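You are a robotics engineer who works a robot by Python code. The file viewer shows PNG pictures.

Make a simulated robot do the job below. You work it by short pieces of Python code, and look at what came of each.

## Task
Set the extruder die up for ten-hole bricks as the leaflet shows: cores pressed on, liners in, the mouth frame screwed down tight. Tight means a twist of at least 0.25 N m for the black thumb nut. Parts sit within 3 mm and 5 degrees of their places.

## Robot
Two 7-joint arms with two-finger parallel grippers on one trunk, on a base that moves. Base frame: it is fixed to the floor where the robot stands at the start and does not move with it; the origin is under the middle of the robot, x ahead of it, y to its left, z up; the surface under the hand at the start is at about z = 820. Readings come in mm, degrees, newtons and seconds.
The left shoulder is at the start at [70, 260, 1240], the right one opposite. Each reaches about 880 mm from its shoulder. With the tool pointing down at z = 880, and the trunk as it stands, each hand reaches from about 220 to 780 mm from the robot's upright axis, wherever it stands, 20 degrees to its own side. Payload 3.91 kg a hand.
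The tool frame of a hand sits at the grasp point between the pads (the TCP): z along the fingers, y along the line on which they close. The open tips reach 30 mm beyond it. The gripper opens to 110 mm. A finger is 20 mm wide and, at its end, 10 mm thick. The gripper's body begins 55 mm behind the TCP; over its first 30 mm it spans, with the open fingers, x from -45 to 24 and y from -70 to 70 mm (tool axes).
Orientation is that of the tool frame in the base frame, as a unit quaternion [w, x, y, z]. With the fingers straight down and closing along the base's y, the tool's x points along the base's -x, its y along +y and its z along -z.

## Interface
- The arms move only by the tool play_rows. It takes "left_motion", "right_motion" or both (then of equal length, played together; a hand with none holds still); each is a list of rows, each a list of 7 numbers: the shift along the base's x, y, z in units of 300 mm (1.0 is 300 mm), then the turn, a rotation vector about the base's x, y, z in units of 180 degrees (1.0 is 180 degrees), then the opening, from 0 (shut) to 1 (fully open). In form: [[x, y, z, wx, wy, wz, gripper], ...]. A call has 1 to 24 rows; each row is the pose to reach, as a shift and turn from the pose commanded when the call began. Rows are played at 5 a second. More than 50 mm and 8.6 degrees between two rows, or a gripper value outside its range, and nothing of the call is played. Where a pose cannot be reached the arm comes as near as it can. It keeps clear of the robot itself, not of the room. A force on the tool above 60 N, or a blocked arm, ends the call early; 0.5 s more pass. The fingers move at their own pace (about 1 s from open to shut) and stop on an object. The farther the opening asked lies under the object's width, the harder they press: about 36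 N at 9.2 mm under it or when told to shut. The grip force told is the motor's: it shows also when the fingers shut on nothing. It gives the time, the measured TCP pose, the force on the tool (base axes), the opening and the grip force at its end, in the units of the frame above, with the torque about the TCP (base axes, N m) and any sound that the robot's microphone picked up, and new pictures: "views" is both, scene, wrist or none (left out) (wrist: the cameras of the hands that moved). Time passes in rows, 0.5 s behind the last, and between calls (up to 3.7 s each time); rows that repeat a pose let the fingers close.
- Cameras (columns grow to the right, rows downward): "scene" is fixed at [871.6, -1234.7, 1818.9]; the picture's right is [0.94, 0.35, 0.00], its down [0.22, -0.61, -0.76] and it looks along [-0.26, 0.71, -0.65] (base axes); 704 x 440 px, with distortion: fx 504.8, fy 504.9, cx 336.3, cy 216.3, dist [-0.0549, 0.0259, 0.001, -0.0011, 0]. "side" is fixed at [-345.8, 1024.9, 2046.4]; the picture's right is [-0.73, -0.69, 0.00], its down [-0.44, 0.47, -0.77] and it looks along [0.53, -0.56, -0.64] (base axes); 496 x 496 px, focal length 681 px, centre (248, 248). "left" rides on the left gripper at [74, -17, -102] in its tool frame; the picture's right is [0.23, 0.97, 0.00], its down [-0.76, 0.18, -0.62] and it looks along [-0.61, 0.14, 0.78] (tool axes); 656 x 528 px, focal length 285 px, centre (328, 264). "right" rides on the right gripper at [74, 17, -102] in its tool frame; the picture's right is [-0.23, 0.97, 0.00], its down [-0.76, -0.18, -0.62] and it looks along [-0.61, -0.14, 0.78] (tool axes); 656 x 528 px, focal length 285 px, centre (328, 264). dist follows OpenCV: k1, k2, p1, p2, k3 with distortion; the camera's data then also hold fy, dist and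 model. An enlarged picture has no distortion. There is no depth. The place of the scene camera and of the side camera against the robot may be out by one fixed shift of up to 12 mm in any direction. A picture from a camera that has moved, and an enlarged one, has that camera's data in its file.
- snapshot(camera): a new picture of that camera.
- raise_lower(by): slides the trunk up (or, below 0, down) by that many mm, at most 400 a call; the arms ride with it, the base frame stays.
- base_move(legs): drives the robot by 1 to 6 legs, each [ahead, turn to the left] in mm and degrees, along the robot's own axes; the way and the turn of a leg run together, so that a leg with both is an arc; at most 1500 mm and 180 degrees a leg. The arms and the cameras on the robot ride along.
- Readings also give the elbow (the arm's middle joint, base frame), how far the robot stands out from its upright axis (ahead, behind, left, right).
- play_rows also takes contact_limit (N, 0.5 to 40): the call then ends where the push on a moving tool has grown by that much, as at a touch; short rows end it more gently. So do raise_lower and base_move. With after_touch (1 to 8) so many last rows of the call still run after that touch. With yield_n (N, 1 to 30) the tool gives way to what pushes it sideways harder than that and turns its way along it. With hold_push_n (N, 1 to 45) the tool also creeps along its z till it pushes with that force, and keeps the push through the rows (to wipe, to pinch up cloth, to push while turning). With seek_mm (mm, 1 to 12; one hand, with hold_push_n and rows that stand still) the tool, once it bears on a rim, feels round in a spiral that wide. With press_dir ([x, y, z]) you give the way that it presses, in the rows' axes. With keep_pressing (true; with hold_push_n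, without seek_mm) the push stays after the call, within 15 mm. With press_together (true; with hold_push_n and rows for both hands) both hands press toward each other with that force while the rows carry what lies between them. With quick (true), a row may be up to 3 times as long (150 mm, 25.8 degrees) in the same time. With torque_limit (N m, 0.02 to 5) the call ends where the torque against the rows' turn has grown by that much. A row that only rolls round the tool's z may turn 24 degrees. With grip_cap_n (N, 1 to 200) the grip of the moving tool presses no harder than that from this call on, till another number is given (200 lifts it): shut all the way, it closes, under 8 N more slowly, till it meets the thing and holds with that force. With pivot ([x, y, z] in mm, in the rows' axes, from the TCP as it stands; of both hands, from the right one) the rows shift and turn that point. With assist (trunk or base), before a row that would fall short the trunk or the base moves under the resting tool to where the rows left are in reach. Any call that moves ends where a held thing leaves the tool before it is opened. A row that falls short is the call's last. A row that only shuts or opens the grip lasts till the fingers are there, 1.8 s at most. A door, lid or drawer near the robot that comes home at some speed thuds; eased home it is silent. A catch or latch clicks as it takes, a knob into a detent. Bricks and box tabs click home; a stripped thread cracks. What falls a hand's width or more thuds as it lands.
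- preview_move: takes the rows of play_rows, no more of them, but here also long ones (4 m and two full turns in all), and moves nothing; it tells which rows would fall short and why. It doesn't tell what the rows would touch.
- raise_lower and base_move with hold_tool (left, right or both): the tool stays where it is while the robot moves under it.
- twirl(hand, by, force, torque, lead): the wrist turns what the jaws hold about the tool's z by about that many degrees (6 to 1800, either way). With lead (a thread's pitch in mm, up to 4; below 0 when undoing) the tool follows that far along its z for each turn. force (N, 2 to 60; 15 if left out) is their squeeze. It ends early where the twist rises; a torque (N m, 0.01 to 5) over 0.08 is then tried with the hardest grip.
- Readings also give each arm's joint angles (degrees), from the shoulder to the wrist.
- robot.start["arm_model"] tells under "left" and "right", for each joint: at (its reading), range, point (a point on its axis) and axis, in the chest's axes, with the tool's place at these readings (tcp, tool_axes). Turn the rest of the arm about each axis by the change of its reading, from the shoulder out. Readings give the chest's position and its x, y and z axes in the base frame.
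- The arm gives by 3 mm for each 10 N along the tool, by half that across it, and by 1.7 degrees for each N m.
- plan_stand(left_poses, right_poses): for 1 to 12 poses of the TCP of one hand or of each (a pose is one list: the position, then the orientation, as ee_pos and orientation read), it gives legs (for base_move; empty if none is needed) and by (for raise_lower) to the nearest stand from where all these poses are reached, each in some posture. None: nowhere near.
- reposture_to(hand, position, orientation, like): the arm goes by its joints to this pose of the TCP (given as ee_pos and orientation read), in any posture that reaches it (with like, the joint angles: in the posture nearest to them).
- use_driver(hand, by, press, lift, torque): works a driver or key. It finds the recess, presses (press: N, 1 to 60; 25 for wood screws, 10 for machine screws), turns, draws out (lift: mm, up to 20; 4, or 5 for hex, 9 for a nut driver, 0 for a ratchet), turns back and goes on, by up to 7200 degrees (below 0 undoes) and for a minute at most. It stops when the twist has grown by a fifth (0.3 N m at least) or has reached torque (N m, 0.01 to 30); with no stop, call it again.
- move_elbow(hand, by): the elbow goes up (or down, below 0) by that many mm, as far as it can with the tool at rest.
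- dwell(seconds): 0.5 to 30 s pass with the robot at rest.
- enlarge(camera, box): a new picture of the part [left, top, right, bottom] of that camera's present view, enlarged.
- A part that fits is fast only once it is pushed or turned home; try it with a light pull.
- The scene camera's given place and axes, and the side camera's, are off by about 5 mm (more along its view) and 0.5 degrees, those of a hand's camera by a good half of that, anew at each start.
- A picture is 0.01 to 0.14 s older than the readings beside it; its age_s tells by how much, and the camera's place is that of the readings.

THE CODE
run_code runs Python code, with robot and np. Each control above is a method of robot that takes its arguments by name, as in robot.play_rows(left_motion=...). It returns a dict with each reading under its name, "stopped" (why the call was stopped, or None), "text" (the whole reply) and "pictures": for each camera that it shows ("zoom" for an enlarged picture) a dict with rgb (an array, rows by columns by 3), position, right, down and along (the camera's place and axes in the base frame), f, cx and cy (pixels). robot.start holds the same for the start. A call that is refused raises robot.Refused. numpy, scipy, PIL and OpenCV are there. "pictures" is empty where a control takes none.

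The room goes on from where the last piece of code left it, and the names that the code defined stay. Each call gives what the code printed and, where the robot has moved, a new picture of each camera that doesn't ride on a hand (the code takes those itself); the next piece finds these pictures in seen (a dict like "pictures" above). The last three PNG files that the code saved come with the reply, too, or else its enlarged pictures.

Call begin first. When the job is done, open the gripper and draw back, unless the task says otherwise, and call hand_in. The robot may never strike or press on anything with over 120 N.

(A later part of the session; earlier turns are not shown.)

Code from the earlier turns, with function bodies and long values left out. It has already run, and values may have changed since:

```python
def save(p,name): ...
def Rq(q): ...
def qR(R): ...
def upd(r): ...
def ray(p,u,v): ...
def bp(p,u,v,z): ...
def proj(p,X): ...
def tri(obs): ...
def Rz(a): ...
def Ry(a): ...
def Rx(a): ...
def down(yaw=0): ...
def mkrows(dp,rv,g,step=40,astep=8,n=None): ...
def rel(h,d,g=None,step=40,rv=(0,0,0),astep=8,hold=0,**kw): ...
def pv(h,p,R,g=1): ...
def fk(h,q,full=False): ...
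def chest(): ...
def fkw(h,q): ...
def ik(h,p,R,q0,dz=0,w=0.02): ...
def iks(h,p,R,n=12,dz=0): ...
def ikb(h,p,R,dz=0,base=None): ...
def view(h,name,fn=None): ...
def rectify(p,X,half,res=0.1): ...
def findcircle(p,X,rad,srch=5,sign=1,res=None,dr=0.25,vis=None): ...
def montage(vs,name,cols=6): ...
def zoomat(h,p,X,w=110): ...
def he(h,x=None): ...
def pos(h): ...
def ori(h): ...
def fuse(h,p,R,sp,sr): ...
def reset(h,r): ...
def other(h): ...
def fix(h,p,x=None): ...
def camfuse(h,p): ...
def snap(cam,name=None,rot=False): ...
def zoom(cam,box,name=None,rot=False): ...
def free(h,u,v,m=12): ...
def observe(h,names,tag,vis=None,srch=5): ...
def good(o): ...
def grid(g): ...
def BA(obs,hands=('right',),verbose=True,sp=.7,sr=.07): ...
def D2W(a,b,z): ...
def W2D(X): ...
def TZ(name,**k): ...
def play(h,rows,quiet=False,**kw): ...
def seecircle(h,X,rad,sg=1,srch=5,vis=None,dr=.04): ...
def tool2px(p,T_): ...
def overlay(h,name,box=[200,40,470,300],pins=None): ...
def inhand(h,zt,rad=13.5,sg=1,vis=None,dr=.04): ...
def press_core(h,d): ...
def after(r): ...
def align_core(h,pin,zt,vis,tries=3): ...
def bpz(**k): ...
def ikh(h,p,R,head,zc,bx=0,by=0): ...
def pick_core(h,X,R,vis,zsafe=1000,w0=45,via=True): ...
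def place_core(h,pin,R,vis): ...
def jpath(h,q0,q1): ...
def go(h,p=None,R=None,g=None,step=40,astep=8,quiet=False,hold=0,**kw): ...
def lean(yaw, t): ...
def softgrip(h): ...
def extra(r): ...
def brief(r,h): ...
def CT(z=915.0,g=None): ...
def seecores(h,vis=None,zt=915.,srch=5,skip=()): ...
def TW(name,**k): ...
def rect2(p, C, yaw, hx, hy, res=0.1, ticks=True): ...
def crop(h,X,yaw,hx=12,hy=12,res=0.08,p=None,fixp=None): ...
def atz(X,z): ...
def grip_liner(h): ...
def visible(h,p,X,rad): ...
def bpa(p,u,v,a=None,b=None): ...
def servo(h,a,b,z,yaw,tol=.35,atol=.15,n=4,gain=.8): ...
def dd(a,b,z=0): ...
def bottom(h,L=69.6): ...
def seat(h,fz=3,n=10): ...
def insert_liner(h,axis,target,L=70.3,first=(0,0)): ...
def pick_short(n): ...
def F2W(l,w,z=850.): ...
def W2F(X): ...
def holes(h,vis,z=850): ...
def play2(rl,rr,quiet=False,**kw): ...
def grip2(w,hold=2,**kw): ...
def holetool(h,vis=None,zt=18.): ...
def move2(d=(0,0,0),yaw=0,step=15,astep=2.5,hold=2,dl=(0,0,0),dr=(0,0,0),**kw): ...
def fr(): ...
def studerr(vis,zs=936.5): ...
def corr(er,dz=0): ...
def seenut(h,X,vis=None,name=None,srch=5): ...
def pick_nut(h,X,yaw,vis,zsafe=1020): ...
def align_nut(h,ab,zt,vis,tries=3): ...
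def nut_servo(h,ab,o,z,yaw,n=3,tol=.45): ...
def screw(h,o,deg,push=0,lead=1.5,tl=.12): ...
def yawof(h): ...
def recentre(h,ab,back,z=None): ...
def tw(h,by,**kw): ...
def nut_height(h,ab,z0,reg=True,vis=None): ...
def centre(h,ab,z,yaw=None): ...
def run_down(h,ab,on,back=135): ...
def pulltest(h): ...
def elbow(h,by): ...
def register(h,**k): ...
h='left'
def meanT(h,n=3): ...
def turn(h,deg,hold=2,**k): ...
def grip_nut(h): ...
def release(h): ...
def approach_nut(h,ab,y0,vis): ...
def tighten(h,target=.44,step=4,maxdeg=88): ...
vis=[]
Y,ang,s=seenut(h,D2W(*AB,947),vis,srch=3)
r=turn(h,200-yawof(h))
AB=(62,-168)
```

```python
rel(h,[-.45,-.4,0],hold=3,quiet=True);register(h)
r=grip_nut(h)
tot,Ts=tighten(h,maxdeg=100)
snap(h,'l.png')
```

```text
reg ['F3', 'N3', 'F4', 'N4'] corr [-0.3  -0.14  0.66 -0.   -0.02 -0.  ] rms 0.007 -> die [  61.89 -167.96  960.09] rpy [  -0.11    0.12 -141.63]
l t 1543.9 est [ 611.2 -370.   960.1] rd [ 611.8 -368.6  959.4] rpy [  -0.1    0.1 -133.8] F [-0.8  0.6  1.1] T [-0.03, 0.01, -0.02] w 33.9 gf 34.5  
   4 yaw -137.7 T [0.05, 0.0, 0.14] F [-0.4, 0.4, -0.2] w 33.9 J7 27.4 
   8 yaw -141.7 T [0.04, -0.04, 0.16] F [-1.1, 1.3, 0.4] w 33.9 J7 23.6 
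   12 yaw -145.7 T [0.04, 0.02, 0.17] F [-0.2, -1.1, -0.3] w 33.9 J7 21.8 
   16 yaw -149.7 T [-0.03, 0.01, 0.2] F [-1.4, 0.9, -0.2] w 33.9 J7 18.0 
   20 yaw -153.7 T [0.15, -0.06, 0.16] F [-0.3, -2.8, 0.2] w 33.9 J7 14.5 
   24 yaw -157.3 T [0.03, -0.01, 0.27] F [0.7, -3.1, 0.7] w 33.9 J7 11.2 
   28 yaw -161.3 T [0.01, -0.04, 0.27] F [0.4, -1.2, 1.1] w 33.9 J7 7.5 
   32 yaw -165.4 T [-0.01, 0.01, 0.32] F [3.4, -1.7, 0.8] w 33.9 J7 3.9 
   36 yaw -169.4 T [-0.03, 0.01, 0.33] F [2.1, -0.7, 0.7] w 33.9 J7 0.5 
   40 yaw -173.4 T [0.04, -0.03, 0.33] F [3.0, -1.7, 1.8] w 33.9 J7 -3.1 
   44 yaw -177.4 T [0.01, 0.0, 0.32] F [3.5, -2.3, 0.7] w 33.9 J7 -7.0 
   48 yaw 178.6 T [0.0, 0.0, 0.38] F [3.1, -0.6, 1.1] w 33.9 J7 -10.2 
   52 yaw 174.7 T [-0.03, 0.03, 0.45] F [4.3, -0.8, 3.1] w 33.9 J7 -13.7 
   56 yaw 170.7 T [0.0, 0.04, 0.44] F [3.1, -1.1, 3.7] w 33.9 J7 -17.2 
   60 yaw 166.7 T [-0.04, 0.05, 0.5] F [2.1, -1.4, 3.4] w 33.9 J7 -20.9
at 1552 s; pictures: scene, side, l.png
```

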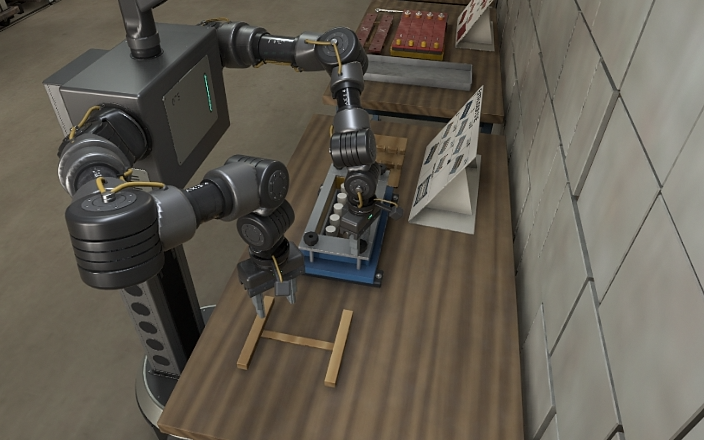

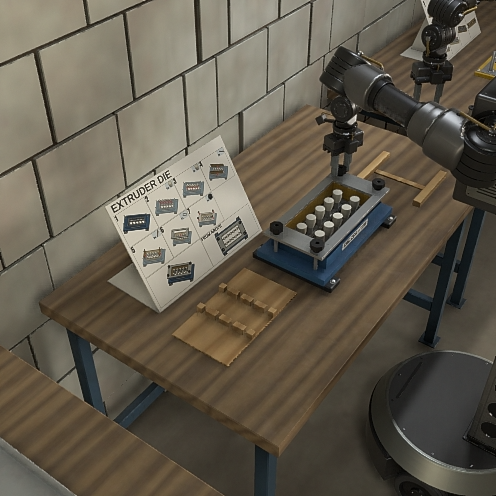

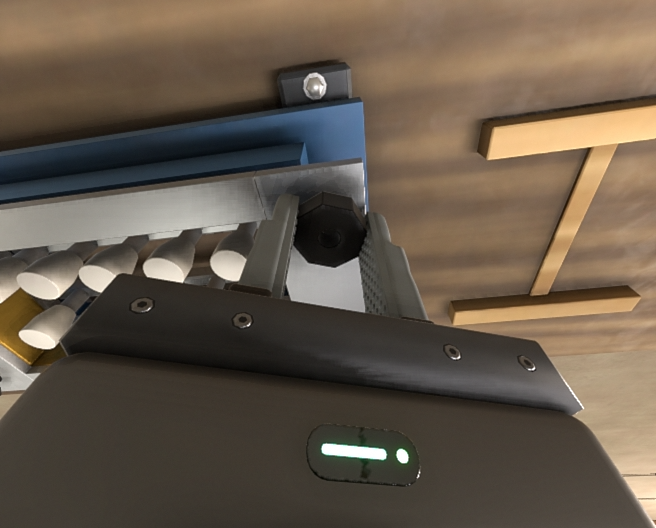

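```python
release(h)
vis=[]
Y,ang,s=seenut(h,D2W(*AB,947),vis,srch=3);print('flats vs hand',(ang-yawof(h)+22.5)%45-22.5)
rel(h,[0,0,70],step=15,quiet=True)
AB=(-62,-168)
yw=approach_nut(h,AB,175,vis)
r=grip_nut(h)
tot,Ts=tighten(h,step=2,maxdeg=6)
montage(vis,'m.png',3);snap(h,'l.png')
```

```text
l t 1554.1 est [ 611.7 -369.1  959.4] rd [ 611.  -369.4  960.4] rpy [ -0.2   0.1 166.7] F [ 0.  -0.1 -0.4] T [-0.03, 0.03, 0.0] w 50.0 gf 0.0  
 nut [ 611.9 -369.8  947. ] r 5.45 s 1.22 flat normal 32.5 apothem 17.3 2.64
flats vs hand 0.7819574406420315
 reg ['N1', 'N2', 'N3', 'N4'] corr [-0.44 -0.32 -0.39 -0.09 -0.   -0.04] rms 0.019 -> die [ -62.67 -167.45 1029.01] rpy [  0.12   0.06 166.98]
 reg ['N2', 'N3', 'N4'] corr [-0.58 -0.18 -0.19 -0.05 -0.   -0.17] rms 0.022 -> die [ -62.6  -168.12  995.  ] rpy [  0.05   0.02 166.92]
 nut [ 488.4  -387.31  947.  ] r 5.58 s 0.45 flat normal 43.5 apothem 17.3 1.91
 die [ -62.07 -168.31  947.  ]
 reg ['N2', 'N3', 'N4'] corr [-0.08 -0.13  0.09 -0.02 -0.    0.08] rms 0.019 -> die [ -62.66 -168.32  995.2 ] rpy [  0.06   0.04 170.73]
 reg ['N2', 'N3', 'N4'] corr [ 0.36 -0.31 -0.08 -0.01 -0.   -0.02] rms 0.011 -> die [ -61.6  -168.42  995.15] rpy [  0.05   0.06 170.71]
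 reg ['N2', 'N3', 'N4'] corr [ 0.17 -0.29 -0.05 -0.03 -0.   -0.01] rms 0.016 -> die [ -61.66 -168.38  995.18] rpy [  0.06   0.07 170.69]
l t 1563.0 est [ 488.8 -387.4  959.6] rd [ 488.9 -388.2  960.4] rpy [  0.    0.1 178.5] F [ 0.1  0.  -0.8] T [0.01, 0.0, 0.01] w 50.0 gf 0.2  
 reg ['N3', 'N4'] corr [-0.73  0.26 -0.19 -0.01  0.    0.01] rms 0.003 -> die [ -62.39 -168.13  959.57] rpy [  0.05   0.08 170.7 ]
 nut [ 487.86 -387.22  947.  ] r 5.24 s 0.38 flat normal 44.0 apothem 17.0 2.12
 flats vs hand 0.4531797785113838 off [-0.2  -0.05] [98.3, -7.9, -116.0, 104.5, -61.8, 1.3, 11.7]
l t 1567.8 est [ 488.1 -387.2  959.6] rd [ 488.3 -387.2  960.5] rpy [  0.1   0.1 178.5] F [2.7 1.5 0.5] T [0.02, 0.05, -0.01] w 34.5 gf 34.1  
   2 yaw 177.9 T [0.01, 0.02, 0.64] F [1.9, 0.9, 1.0] w 34.5 J7 11.2
at 1568 s; pictures: scene, side, m.png, l.png
```

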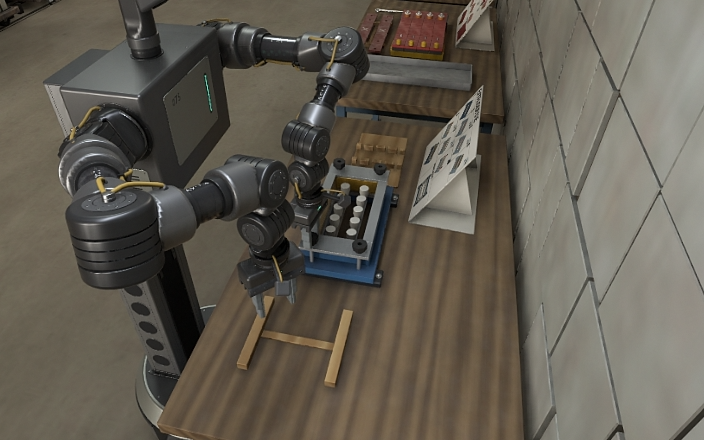

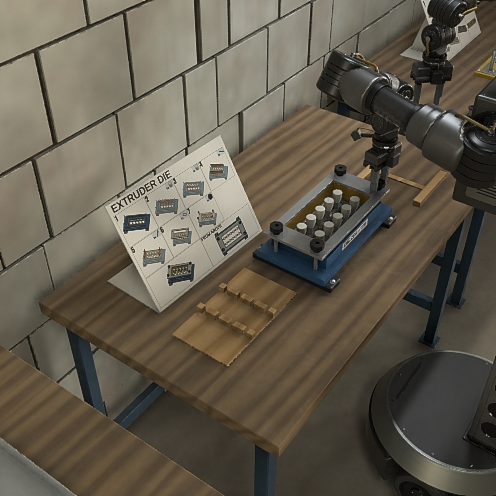

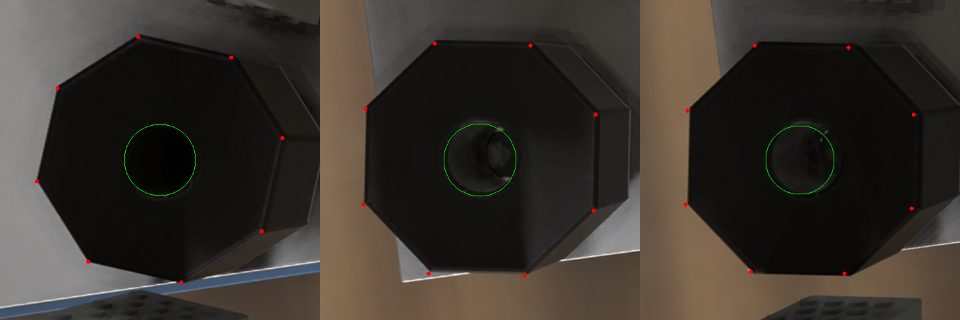

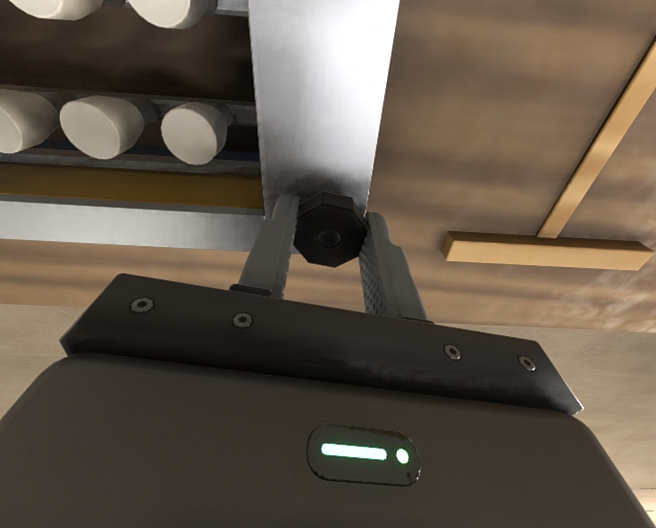

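```python
turn(h,.8,hold=1)
release(h)
rel(h,[0,0,70],step=15,quiet=True)
vis=[]
for AB,y0 in [((62,168),175),((-62,168),195)]:
    yw=approach_nut(h,AB,y0,vis)
    r=grip_nut(h)
    tot,Ts=tighten(h,step=.7,maxdeg=1.3)
    release(h)
    Y,ang,s=seenut(h,D2W(*AB,947),None,srch=3)
    rel(h,[0,0,70],step=15,quiet=True)
montage(vis,'m.png',4)
```

```text
l t 1570.7 est [ 488.2 -387.1  959.8] rd [ 490.2 -387.5  961.8] rpy [ -0.1  -0.  177.6] F [ 0.  -0.8  0.1] T [0.0, -0.02, 0.02] w 50.2 gf 0.1  
 reg ['F0', 'F1', 'N1', 'F2', 'N2', 'F3', 'N3', 'F4'] corr [ 0.08  0.61 -0.33 -0.14  0.09  0.06] rms 0.014 -> die [  62.4   168.68 1029.33] rpy [  0.06  -0.33 167.12]
 reg ['F0', 'F1', 'N1', 'F2', 'N2', 'F3'] corr [ 0.16  0.59 -0.29 -0.24 -0.15  0.  ] rms 0.025 -> die [ 62.29 168.65 994.52] rpy [  0.3    0.24 167.14]
 nut [565.42 -37.2  947.  ] r 5.38 s 1.42 flat normal 38.0 apothem 17.4 2.74
 die [ 62.05 168.   947.  ]
 reg ['F0', 'F1', 'N1', 'F2', 'N2', 'F3'] corr [ 0.17 -0.37 -0.2  -0.02 -0.    0.01] rms 0.012 -> die [ 62.45 168.26 994.37] rpy [  0.32   0.27 165.12]
l t 1579.0 est [565.9 -36.9 959.7] rd [566.4 -37.3 960.9] rpy [  0.3   0.3 172.9] F [0.6 0.3 0.7] T [0.02, 0.0, 0.0] w 50.2 gf 0.1  
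 reg ['F0', 'F1', 'F2'] corr [-0.04 -0.19  1.28  0.01  0.01  0.03] rms 0.017 -> die [ 62.44 167.98 961.15] rpy [  0.29   0.27 165.12]
 reg ['F0', 'F1', 'F2'] corr [-0.01 -0.28  0.1   0.05  0.01  0.08] rms 0.022 -> die [ 62.17 167.56 959.86] rpy [ -0.13   0.17 165.16]
 nut [565.28 -37.11 947.  ] r 5.35 s 1.42 flat normal 38.0 apothem 17.5 2.7
 flats vs hand -0.011877414087450688 off [-0.32  0.51] [101.3, 36.5, -126.3, 99.5, -59.6, 4.1, -43.5]
l t 1584.8 est [565.6 -37.6 959.9] rd [566.  -37.6 960.8] rpy [ -0.1   0.2 173. ] F [-2.   3.   0.7] T [-0.02, -0.02, 0.02] w 34.1 gf 34.3  
   0.7 yaw 172.8 T [0.01, -0.03, 0.18] F [-0.6, 2.4, 0.4] w 34.1 J7 -43.6 
   1.4 yaw 172.3 T [0.01, -0.03, 0.37] F [-0.6, 2.4, 1.5] w 34.1 J7 -43.9 
l t 1587.7 est [565.7 -37.6 960. ] rd [566.2 -37.8 961.3] rpy [ -0.3  -0.1 172.3] F [0.6 0.9 0.3] T [-0.01, -0.01, 0.0] w 49.9 gf 0.0  
 nut [565.27 -37.02 947.  ] r 5.34 s 1.41 flat normal 37.5 apothem 17.5 2.57
 reg ['F0', 'N0', 'F1', 'N1', 'F2', 'N2', 'F3', 'N3', 'N4'] corr [-0.36  0.43  0.01 -0.07 -0.1   0.07] rms 0.018 -> die [ -61.83  168.38 1029.99] rpy [   0.13    0.26 -172.76]
 reg ['F0', 'N0', 'F1', 'N1', 'F2', 'N2', 'N3'] corr [-1.14  0.4  -0.01 -0.06 -0.11 -0.01] rms 0.017 -> die [-63.33 168.8  994.99] rpy [   0.11    0.13 -172.85]
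 nut [442.53 -54.22 947.  ] r 5.5 s 1.45 flat normal 13.5 apothem 17.4 2.53
 die [-62.02 167.92 947.  ]
 reg ['F0', 'N0', 'F1', 'N1', 'F2', 'N2', 'N3'] corr [ 0.41 -0.71  0.15 -0.03  0.03  0.25] rms 0.017 -> die [-62.81 167.96 995.07] rpy [   0.13    0.08 -174.04]
 reg ['F0', 'N0', 'F1', 'N1', 'F2', 'N2', 'N3'] corr [ 0.14 -0.04 -0.31 -0.01  0.01 -0.14] rms 0.016 -> die [-61.84 167.99 994.65] rpy [   0.14    0.04 -174.56]
l t 1596.0 est [442.7 -54.1 959.6] rd [442.8 -53.9 960.3] rpy [   0.1    0.  -166.7] F [0.2 0.  0. ] T [-0.03, 0.03, -0.01] w 49.9 gf 0.0  
 reg ['F0', 'N0', 'F1', 'N1', 'N2'] corr [-0.75  0.1   0.08 -0.05 -0.03  0.05] rms 0.02 -> die [-62.53 168.25 959.74] rpy [   0.18    0.07 -174.52]
 reg ['F0', 'N0', 'F1', 'N1', 'N2'] corr [-0.6  -0.01 -0.1   0.02 -0.02 -0.  ] rms 0.017 -> die [-62.59 168.13 959.51] rpy [   0.16    0.06 -174.54]
 reg ['F0', 'N0', 'F1', 'N1', 'N2'] corr [ 0.78 -0.53 -0.15 -0.02 -0.    0.02] rms 0.02 -> die [-61.16 167.22 959.41] rpy [   0.17    0.07 -174.53]
 reg ['F0', 'N0', 'F1', 'N1', 'N2'] corr [-0.54  0.13 -0.27  0.01 -0.05  0.02] rms 0.026 -> die [-62.35 168.07 959.24] rpy [   0.17    0.09 -174.53]
 nut [442.61 -54.06 947.  ] r 5.37 s 1.51 flat normal 13.5 apothem 17.5 2.77
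 flats vs hand 0.18026978840021002 off [0.43 0.06] [99.6, 46.6, -122.8, 127.0, -65.1, -9.8, -8.0]
l t 1603.5 est [442.2 -54.1 959.2] rd [443.2 -54.3 960.3] rpy [   0.2    0.1 -166.7] F [-0.2  0.8  0.4] T [0.02, -0.02, -0.03] w 34.1 gf 34.5  
   0.7 yaw -166.9 T [0.0, -0.03, 0.17] F [-1.1, -0.3, 0.6] w 34.1 J7 -8.2 
   1.4 yaw -167.4 T [-0.03, 0.02, 0.49] F [-0.3, -0.5, 0.5] w 34.1 J7 -8.6 
l t 1606.4 est [442.4 -54.1 959.4] rd [443.  -54.6 960.2] rpy [   0.1    0.  -167.4] F [-0.7  0.1  0.6] T [-0.02, 0.0, -0.01] w 50.4 gf 0.1  
 nut [443.3  -54.37 947.  ] r 5.35 s 1.47 flat normal 12.5 apothem 17.4 2.66
at 1608 s; pictures: scene, side, m.png
```

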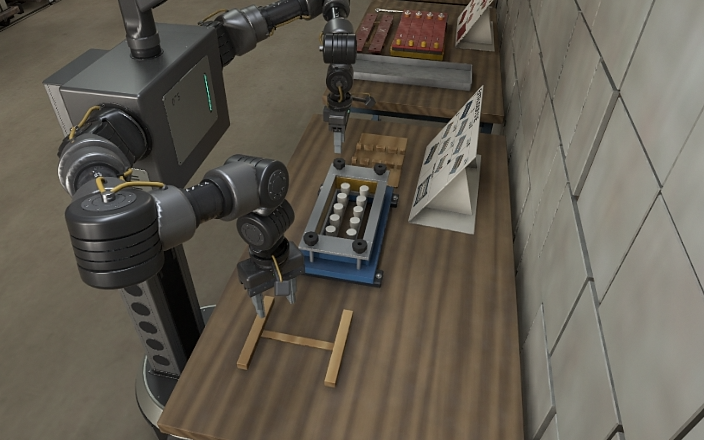

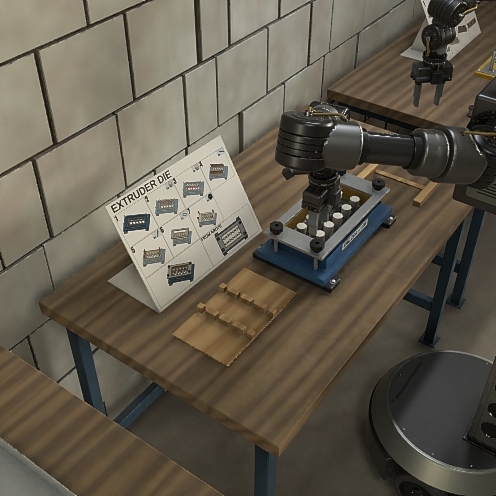

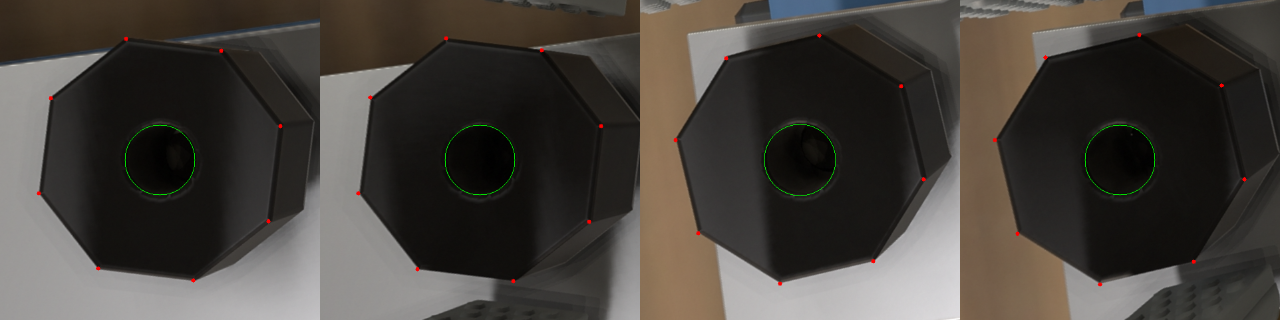

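```python
r=go(h,[530,-212,1120],down(188),g=1.0,step=25,hold=2)
register(h)
p=snap(h,'l.png')
zoom('left',[100,0,560,370],'z1.png')
zoom('scene',[270,140,420,300],'z2.png')
```

```text
l t 1610.5 est [ 530.  -212.6 1119.7] rd [ 530.  -212.9 1119.6] rpy [  -0.2   -0.1 -171.7] F [-0.7  0.4 -0.5] T [0.0, -0.02, -0.02] w 109.8 gf 0.1  
 reg ['F0', 'N0', 'F1', 'N1', 'F2', 'N2', 'F3', 'N3', 'F4', 'N4'] corr [ 0.03  0.15 -0.47 -0.01  0.07  0.19] rms 0.02 -> die [   2.65   -0.69 1119.39] rpy [  -0.3    -0.23 -179.25]
at 1610 s; pictures: scene, side, l.png, z1.png, z2.png
```

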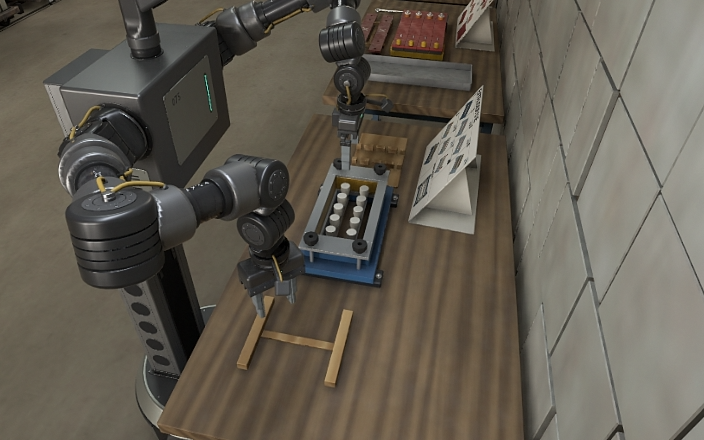

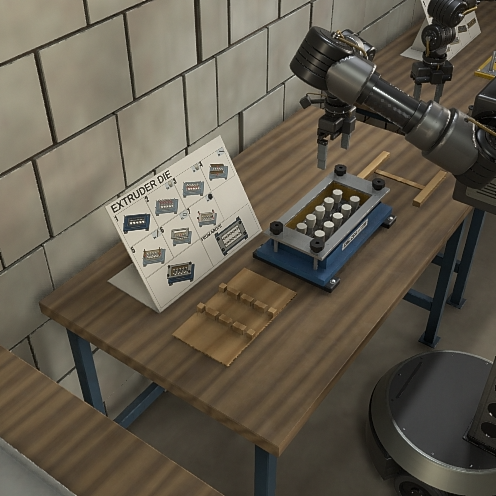

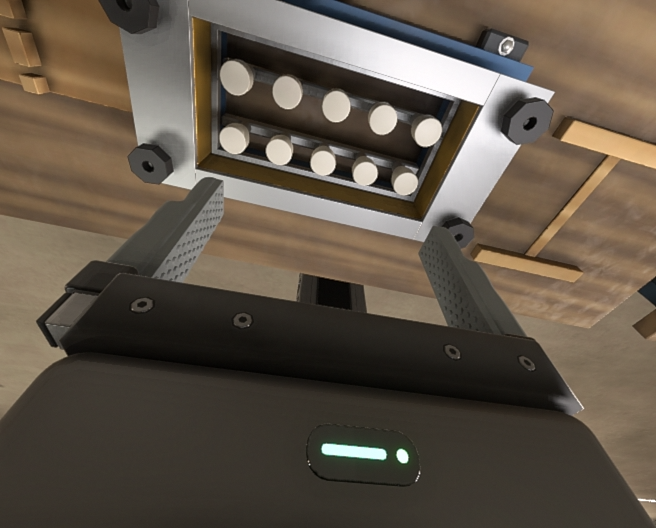

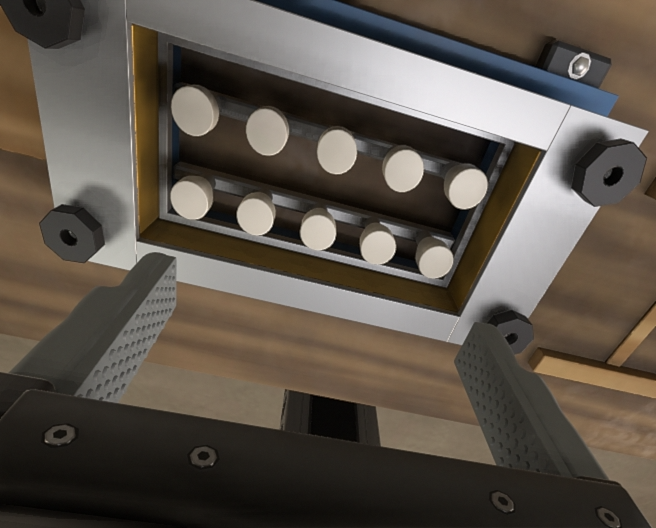

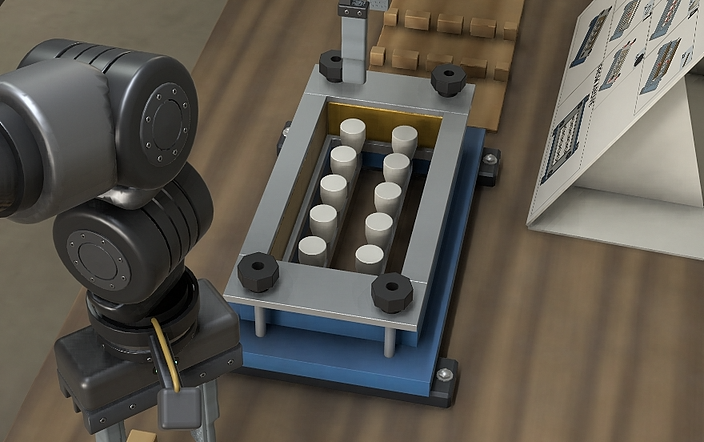

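```python
rel('right',[0,0,30],g=1.0,hold=4)
r=robot.base_move(legs=[[-250,0]]);after(r)
zoom('side',[245,150,405,310],'z2.png')
```

```text
r t 1611.8 est [ 546.1 -691.8 1110.2] rd [ 547.2 -692.4 1110.4] rpy [ -0.1   0.  143. ] F [-0.5  0.1 -0.5] T [0.0, -0.02, 0.03] w 110.1 gf 0.0  
base [-163.5, -446.6, 7.4] chest [-158.9, -450.2, 1296.2] stop None []
l t 1613.8 est [ 282.6 -247.  1117.6] rd [ 282.6 -247.  1117.6] rpy [  -0.4   -0.3 -172.1] F [0.  0.1 0.2] T [0.01, 0.02, 0.04] w 109.8 gf 0.0  
r t 1613.8 est [ 298.2 -728.2 1109.2] rd [ 298.2 -728.2 1109.2] rpy [  0.   -0.1 142.8] F [ 1.2 -0.5  0.2] T [-0.02, 0.0, 0.0] w 110.1 gf 0.0
at 1614 s; pictures: scene, side, z2.png
```

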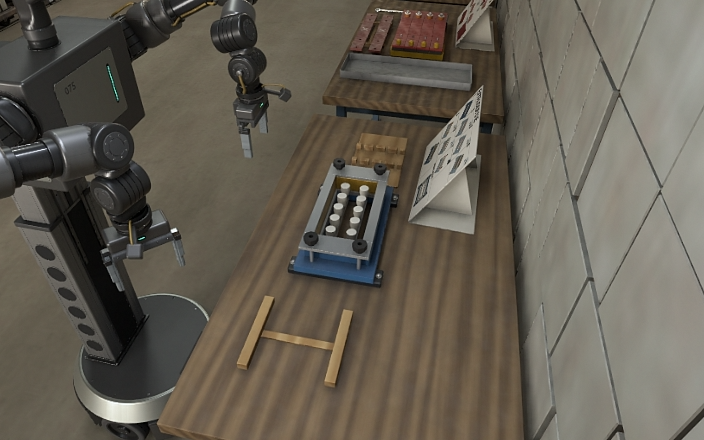

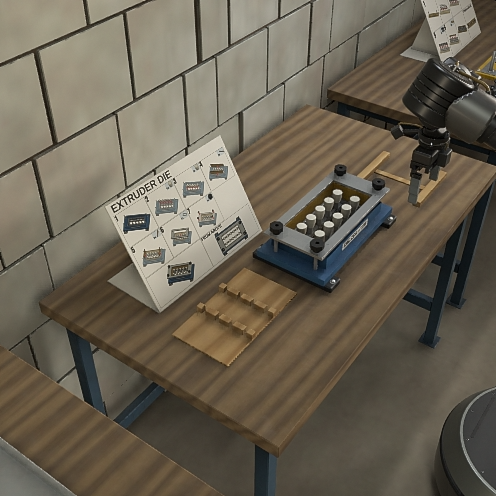

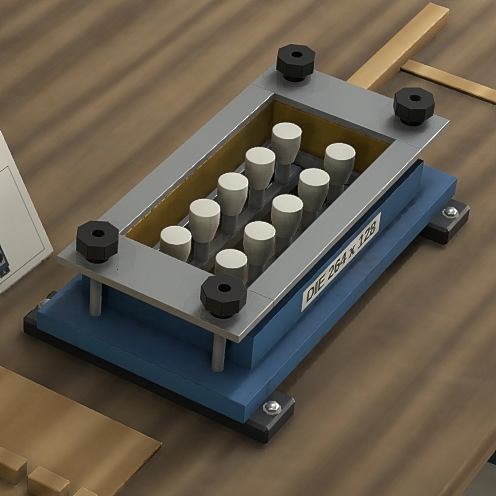

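Request:
hand_in()

```text
Handed in.
```

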